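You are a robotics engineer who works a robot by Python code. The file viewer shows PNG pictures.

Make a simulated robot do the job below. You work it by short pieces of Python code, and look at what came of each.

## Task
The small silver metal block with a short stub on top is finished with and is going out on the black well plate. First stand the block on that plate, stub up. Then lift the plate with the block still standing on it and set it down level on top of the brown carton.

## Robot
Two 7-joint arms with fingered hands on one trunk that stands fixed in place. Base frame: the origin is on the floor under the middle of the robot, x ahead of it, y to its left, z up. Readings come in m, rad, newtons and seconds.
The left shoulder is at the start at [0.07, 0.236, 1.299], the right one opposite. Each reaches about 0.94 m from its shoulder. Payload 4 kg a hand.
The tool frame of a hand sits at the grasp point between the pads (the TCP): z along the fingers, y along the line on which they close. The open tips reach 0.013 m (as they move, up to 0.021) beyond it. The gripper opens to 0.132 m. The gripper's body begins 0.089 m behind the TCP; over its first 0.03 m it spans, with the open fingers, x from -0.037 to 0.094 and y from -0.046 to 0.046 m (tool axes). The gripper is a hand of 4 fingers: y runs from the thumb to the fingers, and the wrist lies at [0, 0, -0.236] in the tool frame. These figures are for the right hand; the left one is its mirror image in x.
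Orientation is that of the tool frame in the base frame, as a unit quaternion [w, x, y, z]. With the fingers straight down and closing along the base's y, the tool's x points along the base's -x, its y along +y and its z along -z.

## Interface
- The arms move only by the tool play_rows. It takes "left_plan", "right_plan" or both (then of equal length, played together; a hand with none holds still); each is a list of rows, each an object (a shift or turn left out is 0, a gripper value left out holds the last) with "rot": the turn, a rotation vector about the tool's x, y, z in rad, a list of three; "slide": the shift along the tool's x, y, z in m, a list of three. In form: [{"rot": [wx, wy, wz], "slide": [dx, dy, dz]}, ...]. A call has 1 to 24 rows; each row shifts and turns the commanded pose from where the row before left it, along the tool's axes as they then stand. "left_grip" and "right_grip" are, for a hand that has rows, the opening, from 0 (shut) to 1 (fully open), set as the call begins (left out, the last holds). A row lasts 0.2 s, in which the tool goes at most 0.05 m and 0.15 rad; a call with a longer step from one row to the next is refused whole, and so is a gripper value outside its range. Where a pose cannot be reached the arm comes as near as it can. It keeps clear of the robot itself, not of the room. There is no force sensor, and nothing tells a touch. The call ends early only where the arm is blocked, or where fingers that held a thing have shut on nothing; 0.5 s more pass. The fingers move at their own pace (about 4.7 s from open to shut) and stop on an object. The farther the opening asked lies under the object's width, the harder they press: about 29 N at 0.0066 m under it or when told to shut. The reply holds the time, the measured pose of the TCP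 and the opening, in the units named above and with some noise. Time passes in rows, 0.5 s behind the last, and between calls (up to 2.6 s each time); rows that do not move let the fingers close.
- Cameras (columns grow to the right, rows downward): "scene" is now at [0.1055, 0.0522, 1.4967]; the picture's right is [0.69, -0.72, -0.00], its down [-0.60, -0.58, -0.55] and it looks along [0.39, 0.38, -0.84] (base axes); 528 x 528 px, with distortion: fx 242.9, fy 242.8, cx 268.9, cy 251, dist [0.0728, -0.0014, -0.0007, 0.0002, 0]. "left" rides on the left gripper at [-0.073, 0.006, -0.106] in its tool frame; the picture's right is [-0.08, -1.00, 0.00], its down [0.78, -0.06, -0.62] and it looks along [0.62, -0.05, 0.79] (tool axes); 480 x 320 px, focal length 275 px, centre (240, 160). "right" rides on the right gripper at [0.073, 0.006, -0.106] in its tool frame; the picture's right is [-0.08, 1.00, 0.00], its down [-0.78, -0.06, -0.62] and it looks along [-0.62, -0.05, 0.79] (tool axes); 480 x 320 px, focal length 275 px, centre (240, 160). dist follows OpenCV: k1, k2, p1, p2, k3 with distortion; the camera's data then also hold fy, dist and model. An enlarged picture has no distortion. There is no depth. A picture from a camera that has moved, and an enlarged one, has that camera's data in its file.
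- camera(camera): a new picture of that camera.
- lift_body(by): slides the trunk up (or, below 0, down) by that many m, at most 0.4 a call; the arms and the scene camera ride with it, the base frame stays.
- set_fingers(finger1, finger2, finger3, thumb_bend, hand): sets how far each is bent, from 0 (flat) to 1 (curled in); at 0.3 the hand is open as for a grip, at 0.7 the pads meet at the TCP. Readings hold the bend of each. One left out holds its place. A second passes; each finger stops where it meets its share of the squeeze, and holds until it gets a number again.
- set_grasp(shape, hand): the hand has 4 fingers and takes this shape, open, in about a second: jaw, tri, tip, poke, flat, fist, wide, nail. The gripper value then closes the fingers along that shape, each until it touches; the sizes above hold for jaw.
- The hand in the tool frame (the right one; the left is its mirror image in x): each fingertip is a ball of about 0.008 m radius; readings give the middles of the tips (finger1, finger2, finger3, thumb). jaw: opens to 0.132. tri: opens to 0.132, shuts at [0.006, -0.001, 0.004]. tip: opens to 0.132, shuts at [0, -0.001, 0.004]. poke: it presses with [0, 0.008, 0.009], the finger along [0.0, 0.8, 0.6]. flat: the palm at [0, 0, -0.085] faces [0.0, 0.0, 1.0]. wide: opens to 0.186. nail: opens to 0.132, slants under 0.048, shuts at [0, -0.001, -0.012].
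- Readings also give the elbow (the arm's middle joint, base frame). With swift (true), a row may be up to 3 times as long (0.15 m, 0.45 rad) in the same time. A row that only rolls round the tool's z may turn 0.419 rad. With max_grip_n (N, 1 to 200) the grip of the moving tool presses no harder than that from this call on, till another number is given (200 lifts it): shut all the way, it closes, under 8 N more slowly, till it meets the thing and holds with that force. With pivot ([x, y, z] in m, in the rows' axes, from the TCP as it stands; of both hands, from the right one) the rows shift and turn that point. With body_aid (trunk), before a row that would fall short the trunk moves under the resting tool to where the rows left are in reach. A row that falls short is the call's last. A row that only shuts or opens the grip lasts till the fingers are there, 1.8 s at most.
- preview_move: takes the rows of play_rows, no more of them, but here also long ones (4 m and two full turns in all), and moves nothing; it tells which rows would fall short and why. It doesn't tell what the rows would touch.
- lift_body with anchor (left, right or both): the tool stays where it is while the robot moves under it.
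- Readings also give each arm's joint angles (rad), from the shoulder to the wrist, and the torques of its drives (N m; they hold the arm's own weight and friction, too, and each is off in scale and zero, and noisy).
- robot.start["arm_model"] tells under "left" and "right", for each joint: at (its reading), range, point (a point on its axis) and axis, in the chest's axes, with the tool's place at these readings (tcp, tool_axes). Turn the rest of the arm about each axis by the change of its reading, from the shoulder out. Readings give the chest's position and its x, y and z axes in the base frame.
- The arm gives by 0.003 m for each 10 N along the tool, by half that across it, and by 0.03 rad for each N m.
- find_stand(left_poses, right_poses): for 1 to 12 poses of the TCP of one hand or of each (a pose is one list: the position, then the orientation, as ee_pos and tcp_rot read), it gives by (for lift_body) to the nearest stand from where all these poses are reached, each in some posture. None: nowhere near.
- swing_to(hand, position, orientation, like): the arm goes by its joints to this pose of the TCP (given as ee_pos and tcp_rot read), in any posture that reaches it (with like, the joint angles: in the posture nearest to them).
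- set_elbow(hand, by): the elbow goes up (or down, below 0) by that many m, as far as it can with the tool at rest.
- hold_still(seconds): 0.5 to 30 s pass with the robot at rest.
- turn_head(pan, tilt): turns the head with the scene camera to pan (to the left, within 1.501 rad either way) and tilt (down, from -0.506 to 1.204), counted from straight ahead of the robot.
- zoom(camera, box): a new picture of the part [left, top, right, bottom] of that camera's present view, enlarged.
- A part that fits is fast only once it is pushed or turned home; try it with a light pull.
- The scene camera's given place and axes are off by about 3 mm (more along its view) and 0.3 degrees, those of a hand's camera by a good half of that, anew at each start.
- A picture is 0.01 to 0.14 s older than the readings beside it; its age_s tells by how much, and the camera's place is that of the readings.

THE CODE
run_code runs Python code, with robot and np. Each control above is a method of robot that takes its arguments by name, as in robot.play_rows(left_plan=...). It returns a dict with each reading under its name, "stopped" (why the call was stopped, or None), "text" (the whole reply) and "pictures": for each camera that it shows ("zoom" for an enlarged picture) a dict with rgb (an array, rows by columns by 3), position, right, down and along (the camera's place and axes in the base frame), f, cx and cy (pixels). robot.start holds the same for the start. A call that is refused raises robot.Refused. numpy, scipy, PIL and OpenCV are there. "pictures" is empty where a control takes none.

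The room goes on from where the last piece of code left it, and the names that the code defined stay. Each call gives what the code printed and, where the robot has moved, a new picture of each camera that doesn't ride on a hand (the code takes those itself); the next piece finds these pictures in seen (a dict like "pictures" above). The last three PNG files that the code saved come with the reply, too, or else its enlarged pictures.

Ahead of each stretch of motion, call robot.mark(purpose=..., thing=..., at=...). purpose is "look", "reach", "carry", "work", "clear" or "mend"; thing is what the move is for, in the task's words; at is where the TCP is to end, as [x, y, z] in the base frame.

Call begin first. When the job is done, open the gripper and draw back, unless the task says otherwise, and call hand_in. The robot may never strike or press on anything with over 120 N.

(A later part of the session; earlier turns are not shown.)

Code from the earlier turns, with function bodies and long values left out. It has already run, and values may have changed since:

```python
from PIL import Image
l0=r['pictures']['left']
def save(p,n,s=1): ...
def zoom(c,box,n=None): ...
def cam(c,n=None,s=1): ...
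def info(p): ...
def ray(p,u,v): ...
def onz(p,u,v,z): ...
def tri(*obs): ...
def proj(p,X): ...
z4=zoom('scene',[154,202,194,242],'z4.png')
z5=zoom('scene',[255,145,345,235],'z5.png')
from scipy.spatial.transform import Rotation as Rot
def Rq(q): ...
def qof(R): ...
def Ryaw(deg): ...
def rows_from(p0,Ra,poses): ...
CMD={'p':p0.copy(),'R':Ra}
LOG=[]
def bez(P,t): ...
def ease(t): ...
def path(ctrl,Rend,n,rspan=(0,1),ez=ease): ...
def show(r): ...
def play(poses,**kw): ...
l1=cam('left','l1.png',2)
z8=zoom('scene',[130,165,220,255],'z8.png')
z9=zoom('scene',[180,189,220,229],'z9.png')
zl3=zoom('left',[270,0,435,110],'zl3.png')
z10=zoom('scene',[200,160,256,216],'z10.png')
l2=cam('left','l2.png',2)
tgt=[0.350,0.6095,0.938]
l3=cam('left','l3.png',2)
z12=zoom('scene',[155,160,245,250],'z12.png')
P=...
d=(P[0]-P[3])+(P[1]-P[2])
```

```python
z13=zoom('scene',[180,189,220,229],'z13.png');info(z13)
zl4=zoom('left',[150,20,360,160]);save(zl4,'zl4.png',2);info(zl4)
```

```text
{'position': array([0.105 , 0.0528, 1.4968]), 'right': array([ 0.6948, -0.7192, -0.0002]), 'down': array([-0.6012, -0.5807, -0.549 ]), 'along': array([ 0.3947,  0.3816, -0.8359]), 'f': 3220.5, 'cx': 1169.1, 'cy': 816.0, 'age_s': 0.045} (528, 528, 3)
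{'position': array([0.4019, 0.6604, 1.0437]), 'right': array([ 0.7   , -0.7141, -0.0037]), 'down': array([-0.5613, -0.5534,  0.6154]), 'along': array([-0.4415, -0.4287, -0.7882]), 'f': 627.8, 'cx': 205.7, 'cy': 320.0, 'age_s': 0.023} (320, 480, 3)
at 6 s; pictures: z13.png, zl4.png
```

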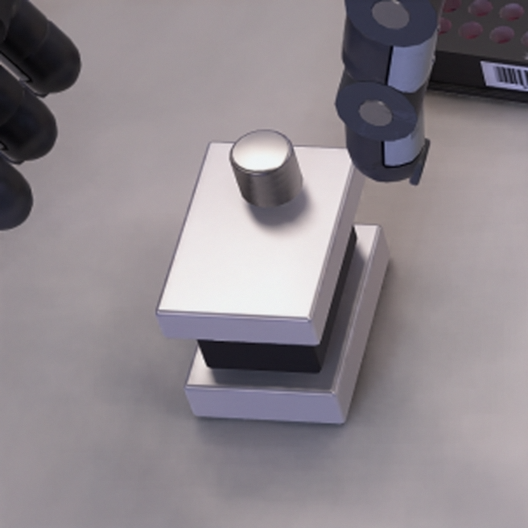

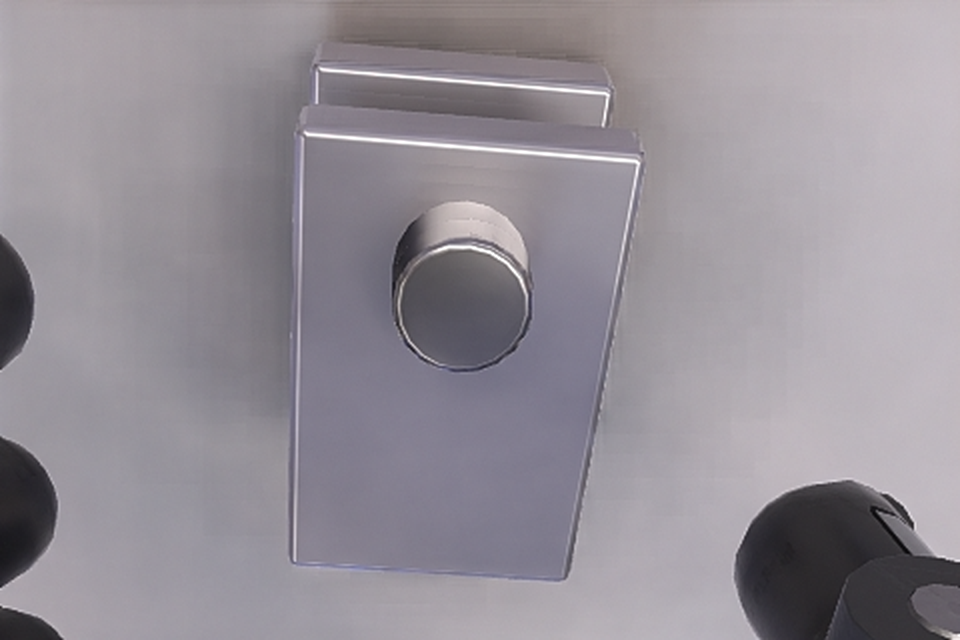

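```python
from PIL import ImageDraw
def tips(r): return np.array(r['left_ee_pos'])+Rq(r['left_tcp_rot']).apply(r['left_fingertips'])
def overlay(p,n,balls=(),lines=(),s=2,rad=0.008):
    im=Image.fromarray(p['rgb']);im=im.resize((im.width*s,im.height*s),Image.LANCZOS);d=ImageDraw.Draw(im)
    for X in balls:
        u,v=proj(p,X)*s; rr=rad*p['f']/((X-p['position'])@p['along'])*s
        d.ellipse([u-rr,v-rr,u+rr,v+rr],outline=(0,255,0))
    for L in lines:
        d.line([tuple(proj(p,X)*s) for X in L],fill=(255,0,0))
    im.save(n)
overlay(l3,'o1.png',tips(LOG[1]))
overlay(z12,'o2.png',tips(LOG[1]))
overlay(z8,'o3.png',tips(LOG[0]))
for z in (0.868,0.872,0.876): print(z,np.linalg.norm(onz(z10,175,183,z)-onz(z10,416,214,z)),np.linalg.norm(onz(z10,377,324,z)-onz(z10,416,214,z)))
for r_,p in ((robot.start,l0),(LOG[0],l1),(LOG[0],l2),(LOG[1],l3)):
    R=Rq(r_['left_tcp_rot']); print(R.inv().apply(p['position']-np.array(r_['left_ee_pos'])),R.inv().apply(p['along']),R.inv().apply(p['right']))
```

```text
0.868 0.10002360635541808 0.06303924728080347
0.872 0.0993873238722412 0.06263823425738863
0.876 0.09875104138906418 0.062237221233973856
[-0.0727  0.0057 -0.106 ] [ 0.6161 -0.0461  0.7863] [-0.0762 -0.9971  0.0012]
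[-0.0724  0.0068 -0.1056] [ 0.614  -0.0486  0.788 ] [-0.0773 -0.9971 -0.0013]
[-0.0725  0.0068 -0.1055] [ 0.614  -0.0485  0.7879] [-0.0772 -0.9971 -0.0012]
[-0.0734  0.0062 -0.1055] [ 0.6147 -0.0489  0.7872] [-0.0793 -0.9968  0.0001]
at 6 s; pictures: o1.png, o2.png, o3.png
```

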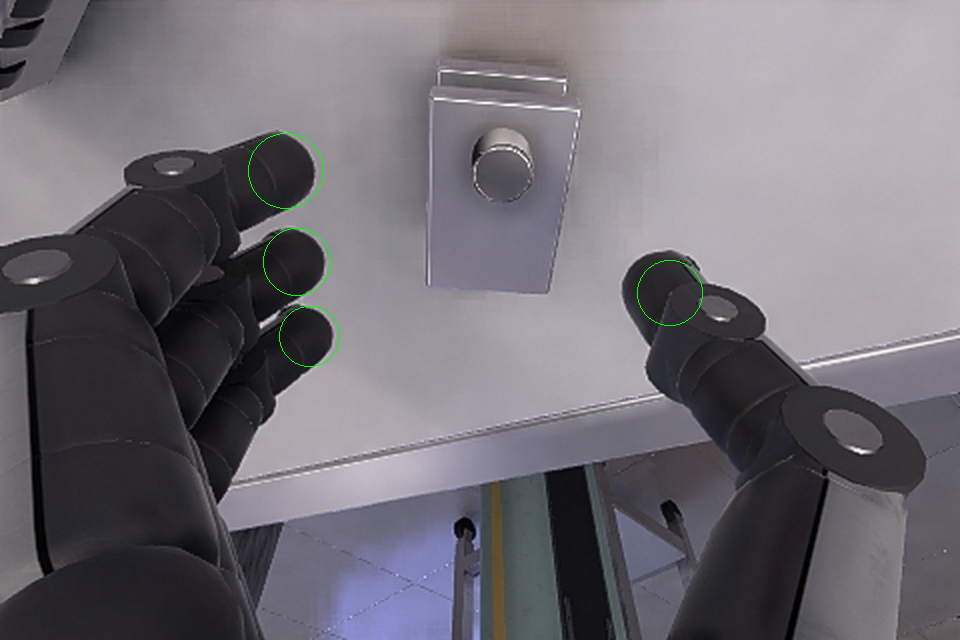

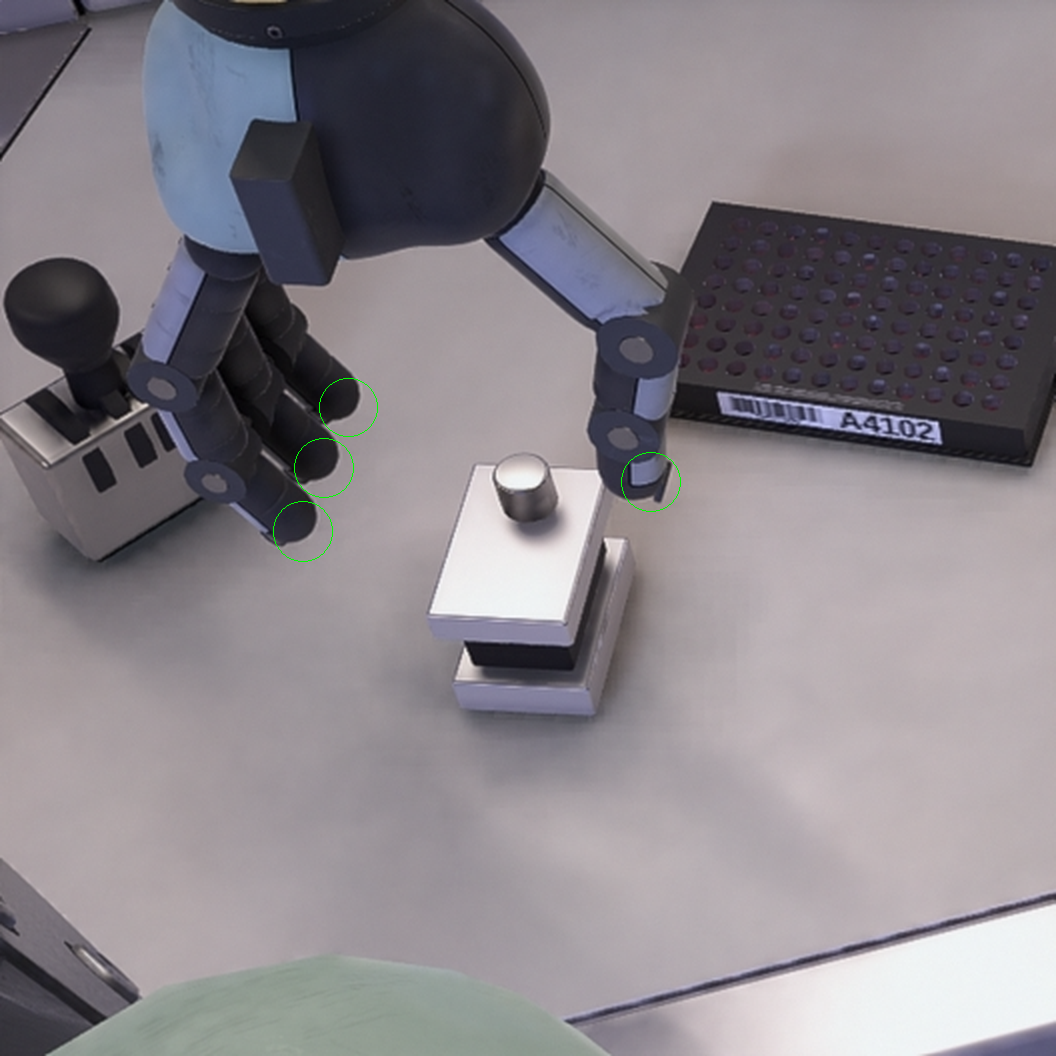

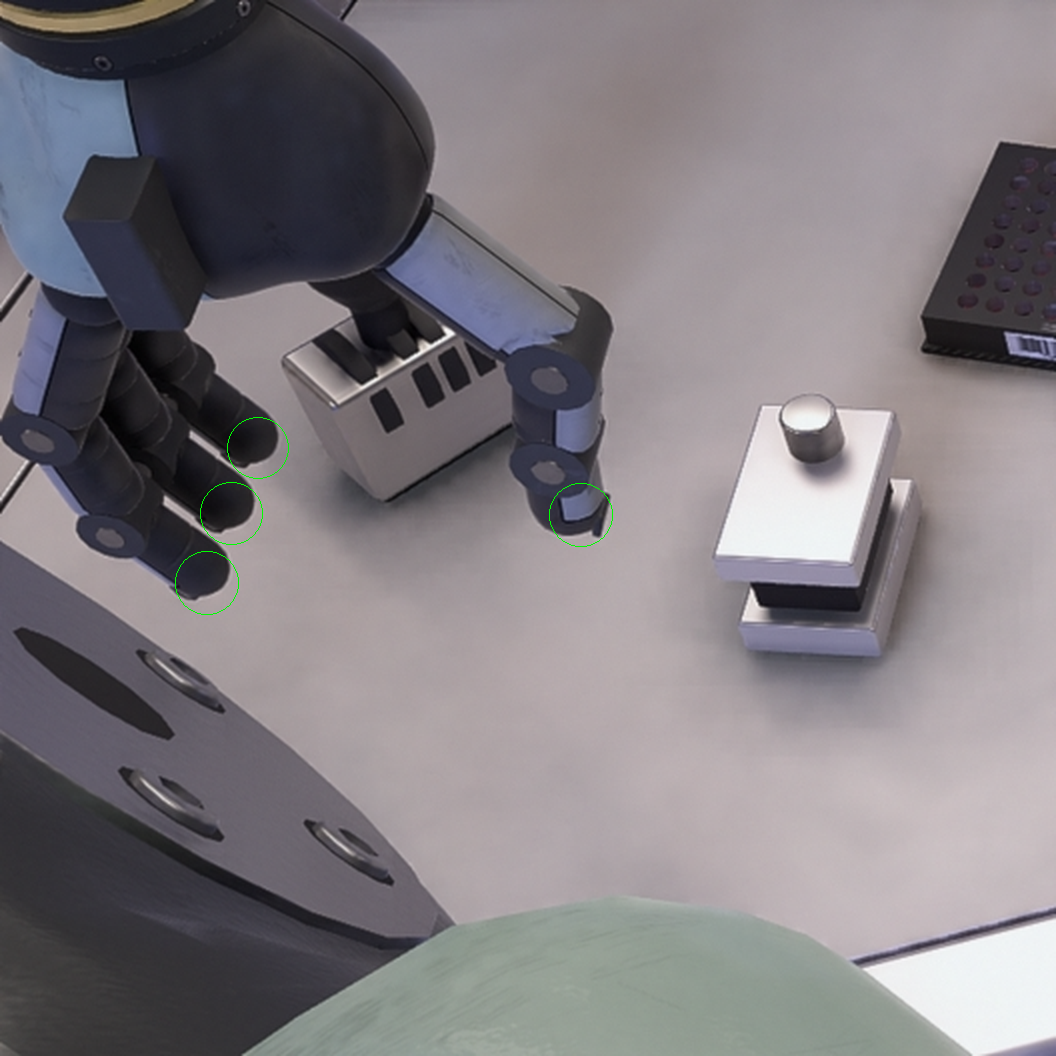

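```python
tgt=[0.3547,0.6075,0.8865]
robot.mark(purpose='reach',thing='small silver metal block',at=tgt)
r=play(path([[0.3547,0.6075,0.92],tgt],Ryaw(40.4),5),left_grip=0.45)
l4=cam('left','l4.png',2);info(l4)
z14=zoom('scene',[170,179,230,239]);overlay(z14,'z14.png',tips(r))
```

```text
t 7.2 stopped None pos [0.3541 0.6075 0.887 ] err [-0.0006  0.      0.0005] rot err [0.0005 0.0044 0.0017]
open 0.059 bend [0.52, 0.52, 0.52, 0.52] 
tips tool [[-0.0225, 0.0376, 0.0043], [0.001, 0.0379, 0.0047], [0.023, 0.038, 0.0042], [0.0003, -0.0388, 0.0033]] 
tips base [[0.3468 0.6507 0.8828]
 [0.3287 0.6357 0.8824]
 [0.3119 0.6215 0.883 ]
 [0.3791 0.5778 0.8836]]
q [0.197, 1.658, -0.607, 1.672, -1.155, 0.042, -2.36] tau [7.44, 19.38, 7.76, -0.64, 0.21, -0.05, -0.01] elbow [0.0919, 0.5807, 1.3143] chest [0.0032, 0.0037, 1.299]
{'position': array([0.4075, 0.658 , 0.9928]), 'right': array([ 0.7065, -0.7077, -0.0019]), 'down': array([-0.5553, -0.5561,  0.6184]), 'along': array([-0.4387, -0.4359, -0.7859]), 'f': 274.7, 'cx': 240.0, 'cy': 160.0, 'age_s': 0.045} (320, 480, 3)
at 7 s; pictures: scene, l4.png, z14.png
```

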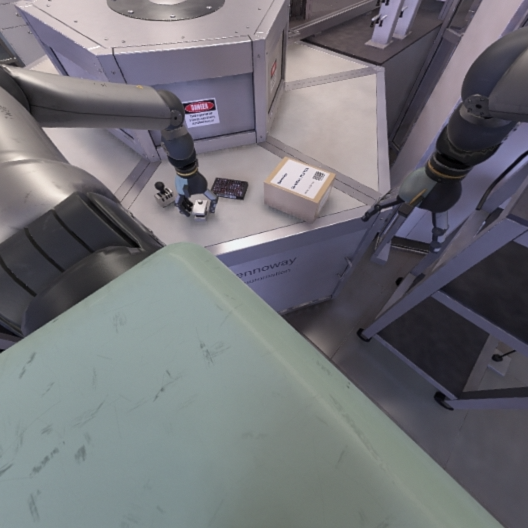

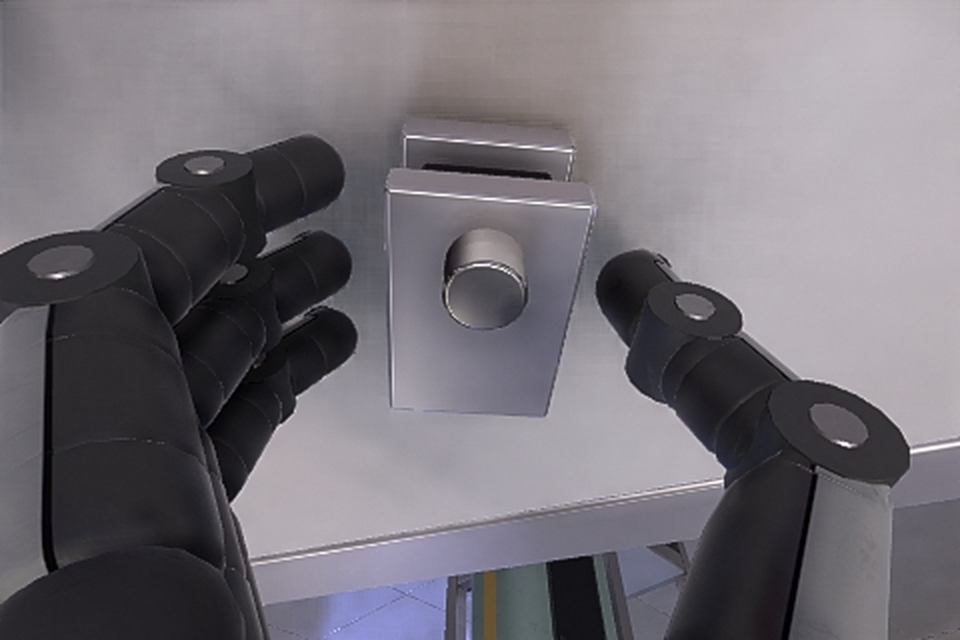

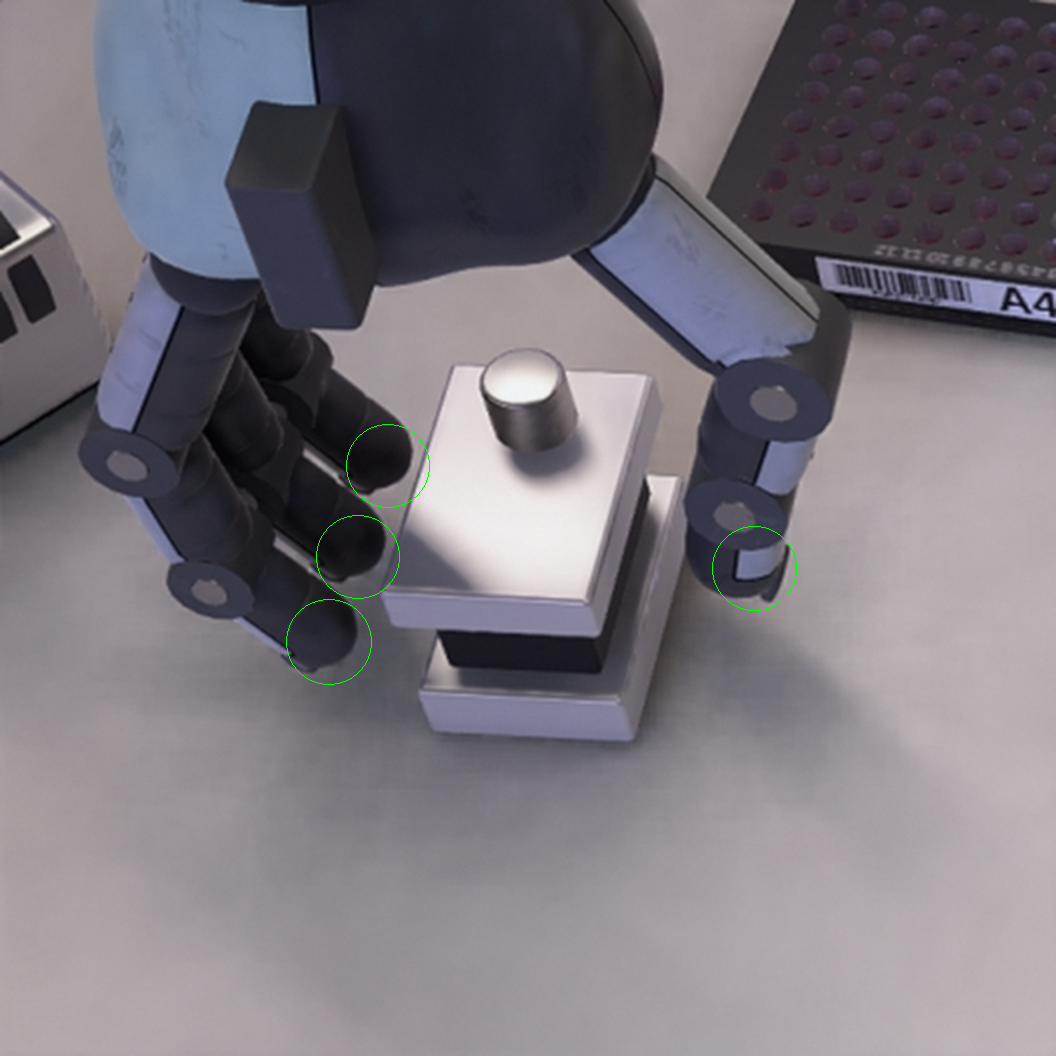

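```python
c3=[(430,97),(581,110),(549,293),(427,287)];c4=[(387,189),(596,206),(546,416),(390,407)]
for a,b in zip(c3,c4): print(tri((l3,a[0]/2,a[1]/2),(l4,b[0]/2,b[1]/2)))
print('bottom',tri((l3,441/2,57/2),(l4,407/2,117/2)),tri((l3,564/2,66/2),(l4,570/2,129/2)))
def still(n): return [(CMD['p'].copy(),CMD['R'])]*n
r=play(still(1),left_grip=0.0,max_grip_n=20)
l5=cam('left','l5.png',2)
z15=zoom('scene',[170,179,230,239]);overlay(z15,'z15.png',tips(r))
print(r['text'])
```

```text
(array([0.3622, 0.6395, 0.8942]), [0.000918851210790171, 0.0009188512107903215])
(array([0.3891, 0.6113, 0.9008]), [0.0010285316275364682, 0.0010285316275366093])
(array([0.345 , 0.5734, 0.8995]), [0.0006755024046647198, 0.0006755024046648701])
(array([0.3175, 0.6016, 0.8968]), [0.0006629017424399498, 0.0006629017424399078])
bottom (array([0.3639, 0.6405, 0.8582]), [0.0005769840427768486, 0.0005769840427766926]) (array([0.3903, 0.6133, 0.8665]), [0.0009520658333292747, 0.0009520658333290828])
t 9.9 stopped None pos [0.3534 0.609  0.8877] err [-0.0013  0.0015  0.0012] rot err [0.0012 0.0026 0.0017]
open 0.0281 bend [0.63, 0.63, 0.63, 0.6] 
tips tool [[-0.0233, 0.0203, 0.0048], [0.0002, 0.0205, 0.005], [0.0233, 0.0196, 0.0049], [0.0006, -0.0234, 0.0019]] 
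tips base [[0.3579 0.6396 0.8829]
 [0.3399 0.6245 0.8828]
 [0.3229 0.6088 0.8829]
 [0.3681 0.5908 0.8857]]
q [0.197, 1.665, -0.611, 1.676, -1.15, 0.045, -2.358] tau [7.68, 19.61, 8.15, -0.49, 0.09, 0.07, 0.0] elbow [0.0905, 0.5805, 1.3142] chest [0.0034, 0.0041, 1.299]
clock: 9.9
left_ee_pos: [0.3534, 0.609, 0.8877]
left_tcp_rot: [-0.001, -0.346, 0.938, 0.001]
left_opening: 0.0281
left_shape: jaw
left_bend: [0.63, 0.63, 0.63, 0.6]
left_fingertips: [[-0.0233, 0.0203, 0.0048], [0.0002, 0.0205, 0.005], [0.0233, 0.0196, 0.0049], [0.0006, -0.0234, 0.0019]]
left_joint angles: [0.197, 1.665, -0.611, 1.676, -1.15, 0.045, -2.358]
left_joint torques: [7.68, 19.61, 8.15, -0.49, 0.09, 0.07, 0.0]
left_elbow: [0.0905, 0.5805, 1.3142]
right_ee_pos: [0.5554, 0.072, 1.0639]
right_tcp_rot: [-0.001, 0.0, 1.0, -0.002]
right_opening: 0.1317
right_shape: jaw
right_bend: [0.3, 0.3, 0.3, 0.3]
right_fingertips: [[0.023, 0.074, 0.0052], [-0.0006, 0.0741, 0.0052], [-0.0227, 0.0742, 0.0052], [0.0006, -0.0746, 0.0036]]
right_joint angles: [2.075, -0.138, -2.112, 1.302, -1.103, 0.639, 1.456]
right_joint torques: [18.95, 5.1, 4.65, -4.51, -0.12, 0.22, -0.34]
right_elbow: [0.3788, -0.1595, 1.4489]
left joints allow a turn about the tool's z of: [1.396, -5.236]
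trunk travel left (down, up): [-0.778, 0.162]
chest position: [0.0034, 0.0041, 1.299]
chest axes: [[1.0, 0.0, -0.0031], [0.0, 1.0, -0.0028], [0.0031, 0.0028, 1.0]]
head pan, tilt: [0.768, 0.986]
at 10 s; pictures: scene, l5.png, z15.png
```

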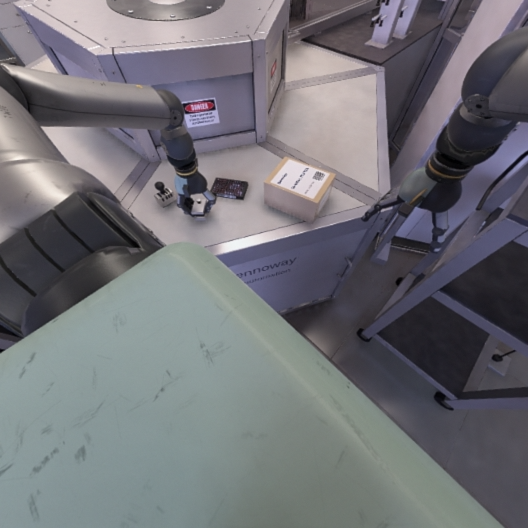

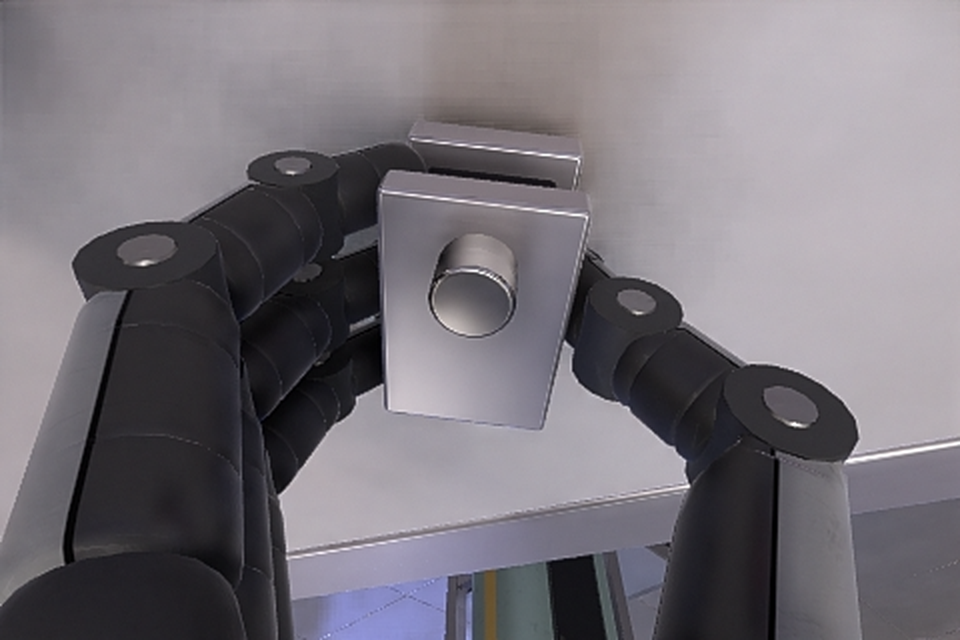

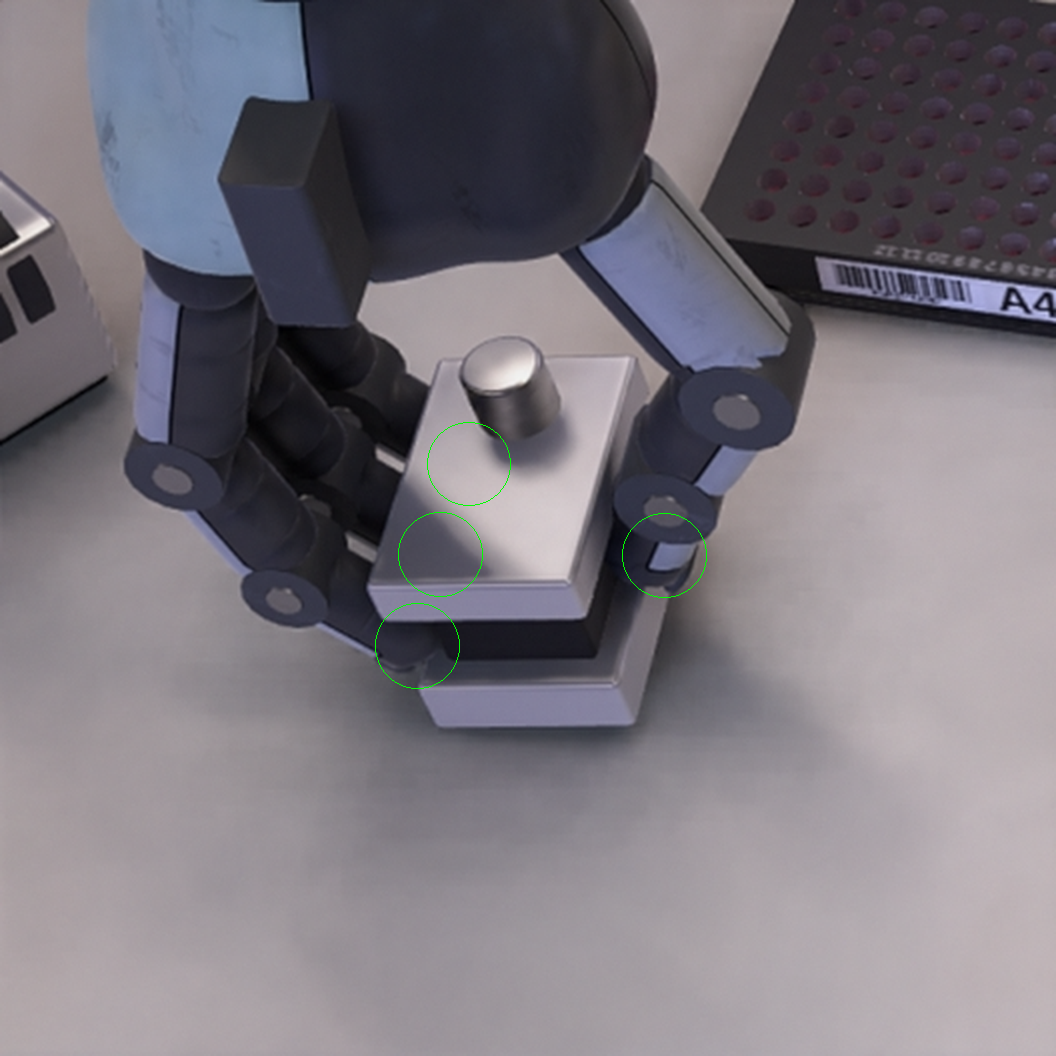

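```python
tgt=[0.4985,0.631,0.928]
robot.mark(purpose='carry',thing='small silver metal block',at=[0.4985,0.631,0.902])
poses=path([[0.3547,0.6075,0.965],[0.48,0.628,0.975],tgt],Ryaw(123.3),18,rspan=(0.1,1.0))
print(max(np.linalg.norm(x['rot']) for x in rows_from(CMD['p'],CMD['R'],poses)))
r=play(poses)
l6=cam('left','l6.png',2);info(l6)
z16=zoom('scene',[192,145,268,221]);overlay(z16,'z16.png',tips(r))
```

```text
0.13347331405369398
t 15.9 stopped None pos [0.4973 0.63   0.9298] err [-0.0012 -0.001   0.0018] rot err [ 0.0035 -0.0019 -0.003 ]
open 0.0287 bend [0.63, 0.63, 0.63, 0.6] 
tips tool [[-0.0234, 0.0191, 0.0042], [0.0002, 0.0205, 0.005], [0.0233, 0.0196, 0.0049], [0.0006, -0.0234, 0.0019]] 
tips base [[0.4685 0.6392 0.9256]
 [0.4803 0.6186 0.9247]
 [0.4936 0.5998 0.9248]
 [0.5172 0.6423 0.928 ]]
q [-0.946, 2.194, 0.12, 1.283, -0.737, 0.564, -0.667] tau [16.13, 10.5, 4.37, -4.93, 0.02, 0.03, -0.1] elbow [0.2553, 0.5145, 1.3907] chest [0.0048, 0.0023, 1.2981]
{'position': array([0.4529, 0.6865, 1.0357]), 'right': array([0.7923, 0.6102, 0.0027]), 'down': array([ 0.4784, -0.6239,  0.6179]), 'along': array([ 0.3788, -0.4883, -0.7863]), 'f': 274.7, 'cx': 240.0, 'cy': 160.0, 'age_s': 0.026} (320, 480, 3)
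at 16 s; pictures: scene, l6.png, z16.png
```

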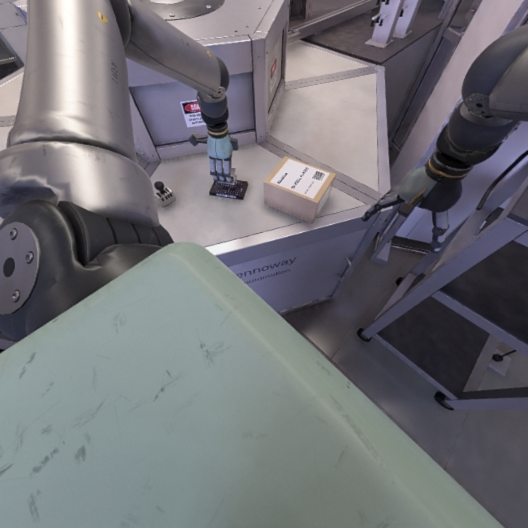

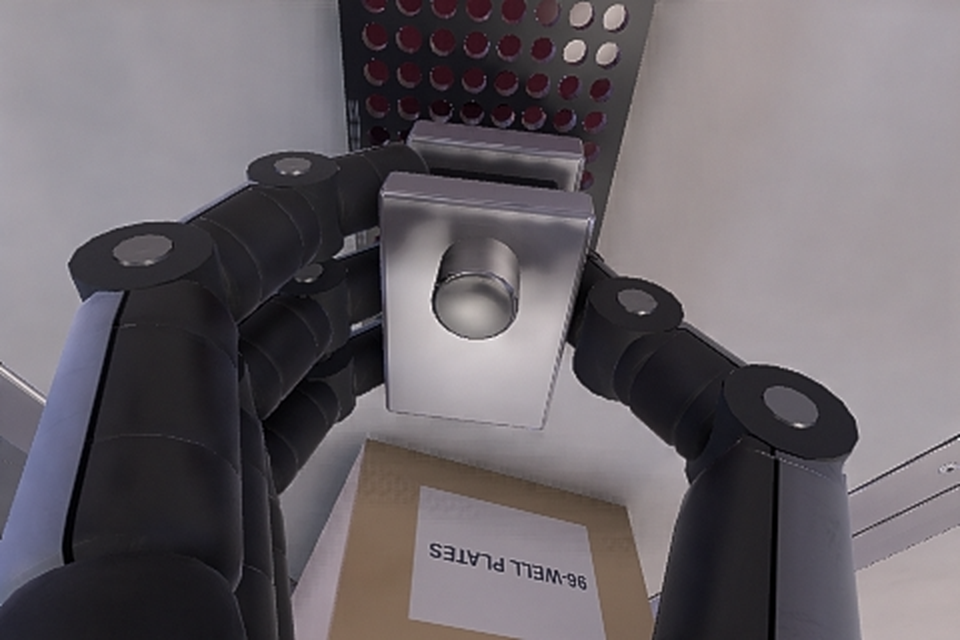

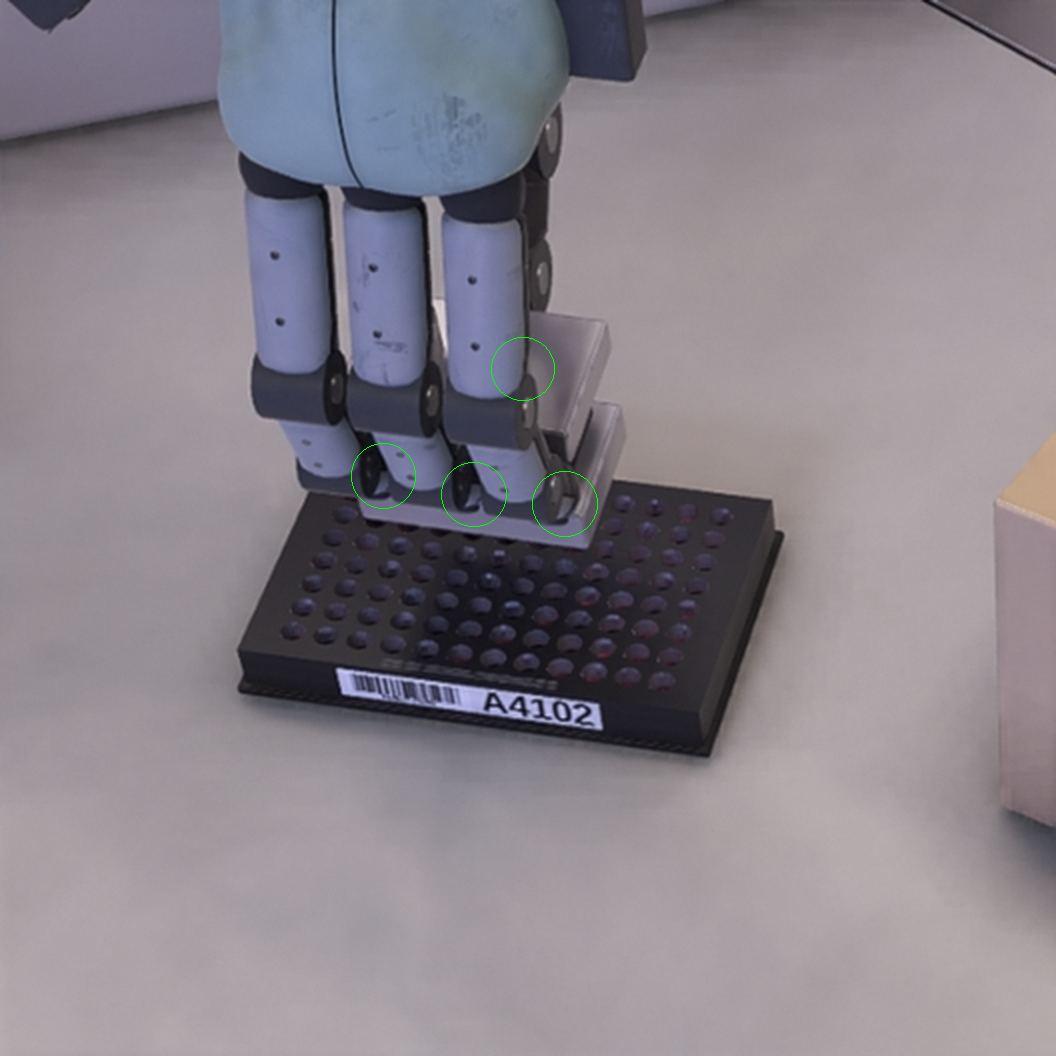

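```python
for z in (0.87,0.874,0.878):
    W=np.array([[onz(l6,u/2,v/2,z) for u,v in row] for row in [[(374,37),(608,53)],[(376,72),(601,88)],[(377,105),(595,120)]]])
    print(z,np.linalg.norm(W[:,0]-W[:,1],axis=1),W.mean(1),np.degrees(np.arctan2(*(W[:,1]-W[:,0]).mean(0)[1::-1])))
    E=np.array([onz(l6,u/2,v/2,z) for u,v in [(338,2),(348,145),(654,2),(598,245)]]);print(E)
print('carton',tri((l6,366/2,439/2),(z5,51,212)),tri((l6,626/2,505/2),(z5,176,67)))
from scipy.optimize import least_squares
def fitblock(obs,x0):
    def res(x):
        R=Rot.from_rotvec(x[3:6])*Rot.from_euler('z',x0[3],degrees=True)
        return np.concatenate([(proj(p,x[:3]+R.apply(m))-np.array(uv)) for p,m,uv in obs])
    s=least_squares(res,list(x0[:3])+[0,0,0]);return s.x,np.abs(s.fun).max()
a,b,h=0.029,0.0195,0.039
M=[(a,b,h),(a,-b,h),(-a,-b,h),(-a,b,h),(a,b,0.0105),(a,-b,0.0105),(0.012,0,h+0.0125)]
for p,uv,x0 in [(l4,[(387,189),(596,206),(546,416),(390,407),(403,135),(576,149),(485,296)],[0.354,0.607,0.86,40.4]),(l5,[(380,191),(590,213),(543,429),(385,409),(409,137),(582,158),(472,303)],[0.354,0.607,0.86,40.4]),(l6,[(381,194),(595,217),(544,429),(387,410),(409,138),(585,156),(475,305)],[0.498,0.63,0.90,123.3])]:
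    print(fitblock([(p,m,np.array(u)/2) for m,u in zip(M,uv)],x0))
zl5=zoom('left',[150,0,345,130]);save(zl5,'zl5.png',2)
```

```text
0.87 [0.0646 0.0645 0.0647] [[0.4766 0.6619 0.87  ]
 [0.4817 0.6543 0.87  ]
 [0.4867 0.6467 0.87  ]] 33.80348299027187
[[0.438  0.6453 0.87  ]
 [0.459  0.613  0.87  ]
 [0.504  0.6961 0.87  ]
 [0.545  0.6347 0.87  ]]
0.874 [0.063  0.0629 0.0631] [[0.476  0.6625 0.874 ]
 [0.481  0.6551 0.874 ]
 [0.4859 0.6476 0.874 ]] 33.80348299027186
[[0.4384 0.6463 0.874 ]
 [0.4588 0.6148 0.874 ]
 [0.5028 0.6958 0.874 ]
 [0.5428 0.6359 0.874 ]]
0.878 [0.0615 0.0613 0.0616] [[0.4755 0.6631 0.878 ]
 [0.4803 0.6558 0.878 ]
 [0.4851 0.6486 0.878 ]] 33.80348299027187
[[0.4387 0.6472 0.878 ]
 [0.4587 0.6166 0.878 ]
 [0.5016 0.6956 0.878 ]
 [0.5406 0.6372 0.878 ]]
carton (array([0.5424, 0.5252, 0.9138]), [0.02761332392116987, 0.027613323921169892]) (array([0.6788, 0.5461, 0.9109]), [0.03901341597305741, 0.03901341597305739])
(array([ 0.3537,  0.6051,  0.8588, -0.0226,  0.028 , -0.0089]), np.float64(4.357292536772093))
(array([ 0.3539,  0.6042,  0.8628, -0.095 , -0.0248, -0.0034]), np.float64(3.7290032690171415))
(array([ 0.5008,  0.6283,  0.9045,  0.0251, -0.0855, -0.0089]), np.float64(4.683156260197251))
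at 16 s; pictures: zl5.png
```

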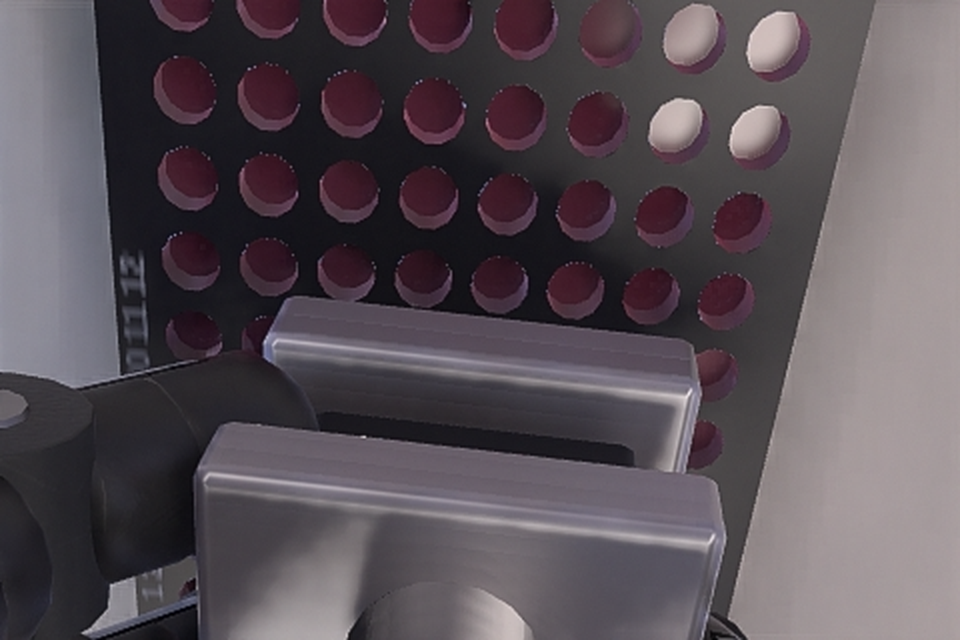

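```python
print('carton bottom',tri((l6,366/2,439/2),(z5,54,342)),onz(l6,366/2,439/2,0.8596),onz(l6,626/2,505/2,0.8596))
tgt=[0.4972,0.6312,0.899]
robot.mark(purpose='carry',thing='small silver metal block',at=tgt)
r=play(path([tgt],Ryaw(123.7),6))
l7=cam('left','l7.png',2);info(l7)
z17=zoom('scene',[200,155,260,215]);save(z17,'z17.png',2)
```

```text
carton bottom (array([0.5356, 0.4914, 0.8658]), [2.7899283499862964e-05, 2.789928349989297e-05]) [0.5387 0.4842 0.8596] [0.6817 0.523  0.8596]
t 17.3 stopped None pos [0.4971 0.63   0.8995] err [-0.0001 -0.0012  0.0005] rot err [-0.     -0.     -0.0028]
open 0.0287 bend [0.63, 0.63, 0.63, 0.6] 
tips tool [[-0.0234, 0.0191, 0.0042], [0.0004, 0.0187, 0.0048], [0.0233, 0.0196, 0.0049], [0.0006, -0.0234, 0.0019]] 
tips base [[0.4683 0.639  0.8953]
 [0.4817 0.6193 0.8947]
 [0.4936 0.5998 0.8946]
 [0.5169 0.6424 0.8976]]
q [-1.04, 2.19, 0.154, 1.251, -0.682, 0.552, -0.641] tau [16.01, 9.65, 4.66, -4.92, 0.25, 0.02, -0.05] elbow [0.2611, 0.5138, 1.3756] chest [0.0048, 0.0022, 1.2982]
{'position': array([0.4512, 0.6878, 1.0067]), 'right': array([0.7873, 0.6167, 0.0009]), 'down': array([ 0.4846, -0.6196,  0.6175]), 'along': array([ 0.3813, -0.4857, -0.7867]), 'f': 274.7, 'cx': 240.0, 'cy': 160.0, 'age_s': 0.031} (320, 480, 3)
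at 17 s; pictures: scene, l7.png, z17.png
```

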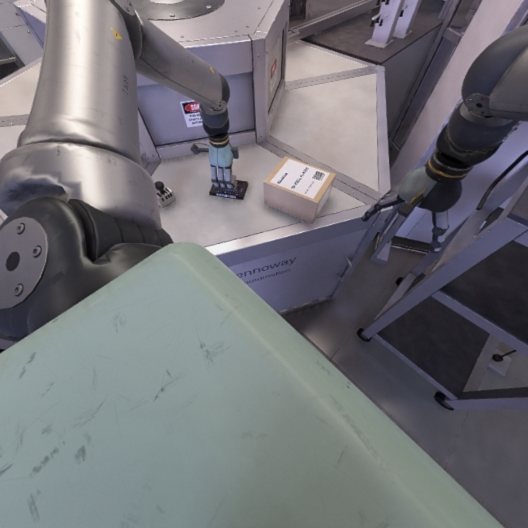

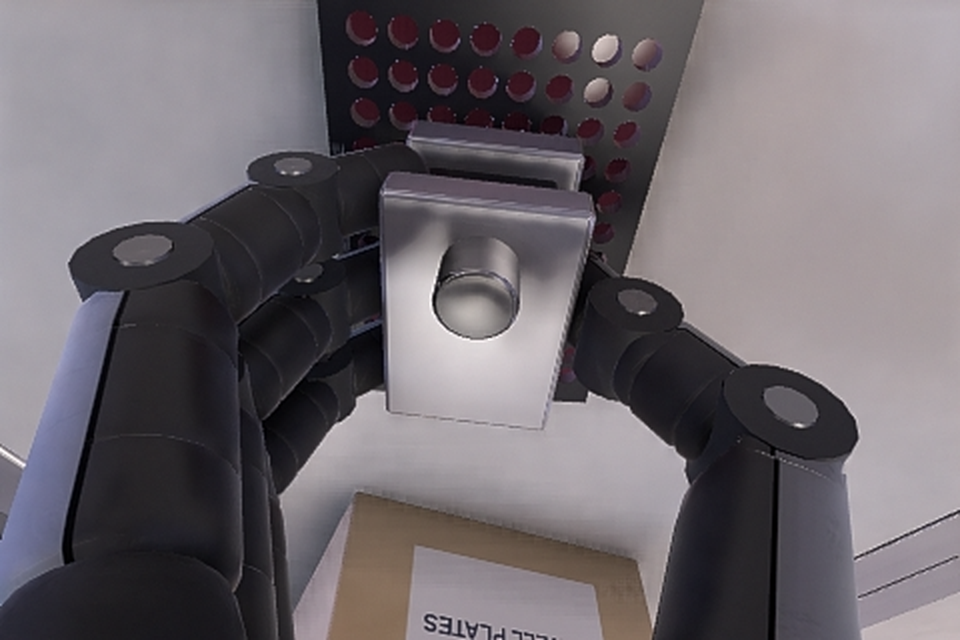

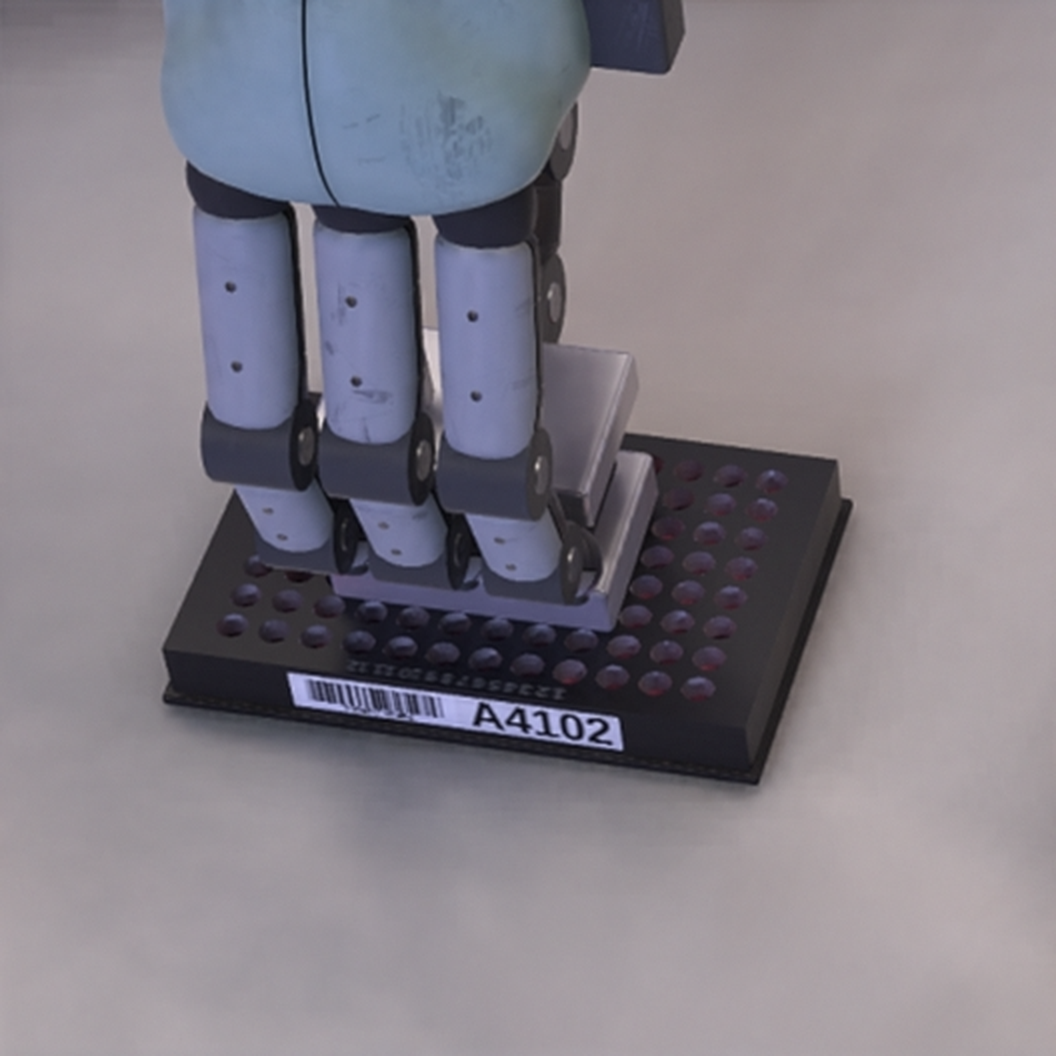

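```python
Wc=np.array([onz(z17,u/2,v/2,0.876) for u,v in [(232,625),(698,688),(771,480)]]);C=(Wc[0]+Wc[2])/2
ex=Wc[1]-Wc[0];ex/=np.linalg.norm(ex);ey=Wc[2]-Wc[1];ey/=np.linalg.norm(ey)
for g in (0,0.001,0.002,0.003):
    B=np.array([onz(z17,u/2,v/2,0.876+g) for u,v in [(334,594),(614,629)]])-C;print(g,B@ex,B@ey)
W=np.array([onz(l7,u/2,v/2,0.874) for u,v in [(361,28),(647,54)]]);print(np.linalg.norm(W[0]-W[1]),W.mean(0))
e2=(W[1]-W[0])/np.linalg.norm(W[1]-W[0]);e1=np.array([e2[1],-e2[0],0]);C2=W.mean(0)+0.0495*e1;print(C2,np.degrees(np.arctan2(e2[1],e2[0])))
for g in (0,0.001,0.002,0.003):
    B=np.array([onz(l7,419/2,121/2,0.874+g),onz(l7,582/2,138/2,0.8774+g)])-C2;print(g,B@e1,B@e2)
```

```text
0 [-0.0313  0.0283] [-0.0186 -0.0182]
0.001 [-0.0308  0.0287] [-0.0196 -0.0192]
0.002 [-0.0303  0.0291] [-0.0207 -0.0203]
0.003 [-0.0298  0.0295] [-0.0217 -0.0213]
0.06315845652341008 [0.472  0.6707 0.874 ]
[0.4992 0.6293 0.874 ] 33.348991945365185
0 [-0.0305 -0.0309] [-0.0188  0.0201]
0.001 [-0.0309 -0.0312] [-0.0187  0.0199]
0.002 [-0.0312 -0.0315] [-0.0186  0.0197]
0.003 [-0.0316 -0.0319] [-0.0185  0.0195]
at 17 s; pictures: none, as the robot has not moved
```

```python
tgt=np.array([0.4972,0.6312,0.8978])
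robot.mark(purpose='clear',thing='small silver metal block',at=list(tgt))
r=play([(tgt,CMD['R'])]*12,left_grip=0.78)
l8=cam('left','l8.png',2);info(l8)
z18=zoom('scene',[200,155,260,215]);save(z18,'z18.png',2)
```

```text
t 19.7 stopped None pos [0.4953 0.6308 0.8988] err [-0.0019 -0.0004  0.001 ] rot err [ 0.0008 -0.0027 -0.0028]
open 0.1021 bend [0.39, 0.39, 0.39, 0.39] 
tips tool [[-0.0235, 0.059, 0.0048], [-0.0003, 0.058, 0.0044], [0.0237, 0.0579, 0.0047], [0.0004, -0.0609, 0.0034]] 
tips base [[0.4332 0.6178 0.8938]
 [0.4468 0.599  0.8942]
 [0.4601 0.5791 0.894 ]
 [0.5463 0.6641 0.8956]]
q [-1.044, 2.189, 0.154, 1.251, -0.679, 0.548, -0.639] tau [15.08, 9.02, 4.39, -4.21, 0.03, -0.02, -0.08] elbow [0.2611, 0.5153, 1.3746] chest [0.0046, 0.002, 1.2981]
{'position': array([0.4507, 0.6882, 1.0045]), 'right': array([0.7867, 0.6173, 0.0025]), 'down': array([ 0.4846, -0.62  ,  0.617 ]), 'along': array([ 0.3825, -0.4842, -0.7869]), 'f': 274.7, 'cx': 240.0, 'cy': 160.0, 'age_s': 0.023} (320, 480, 3)
at 20 s; pictures: scene, l8.png, z18.png
```

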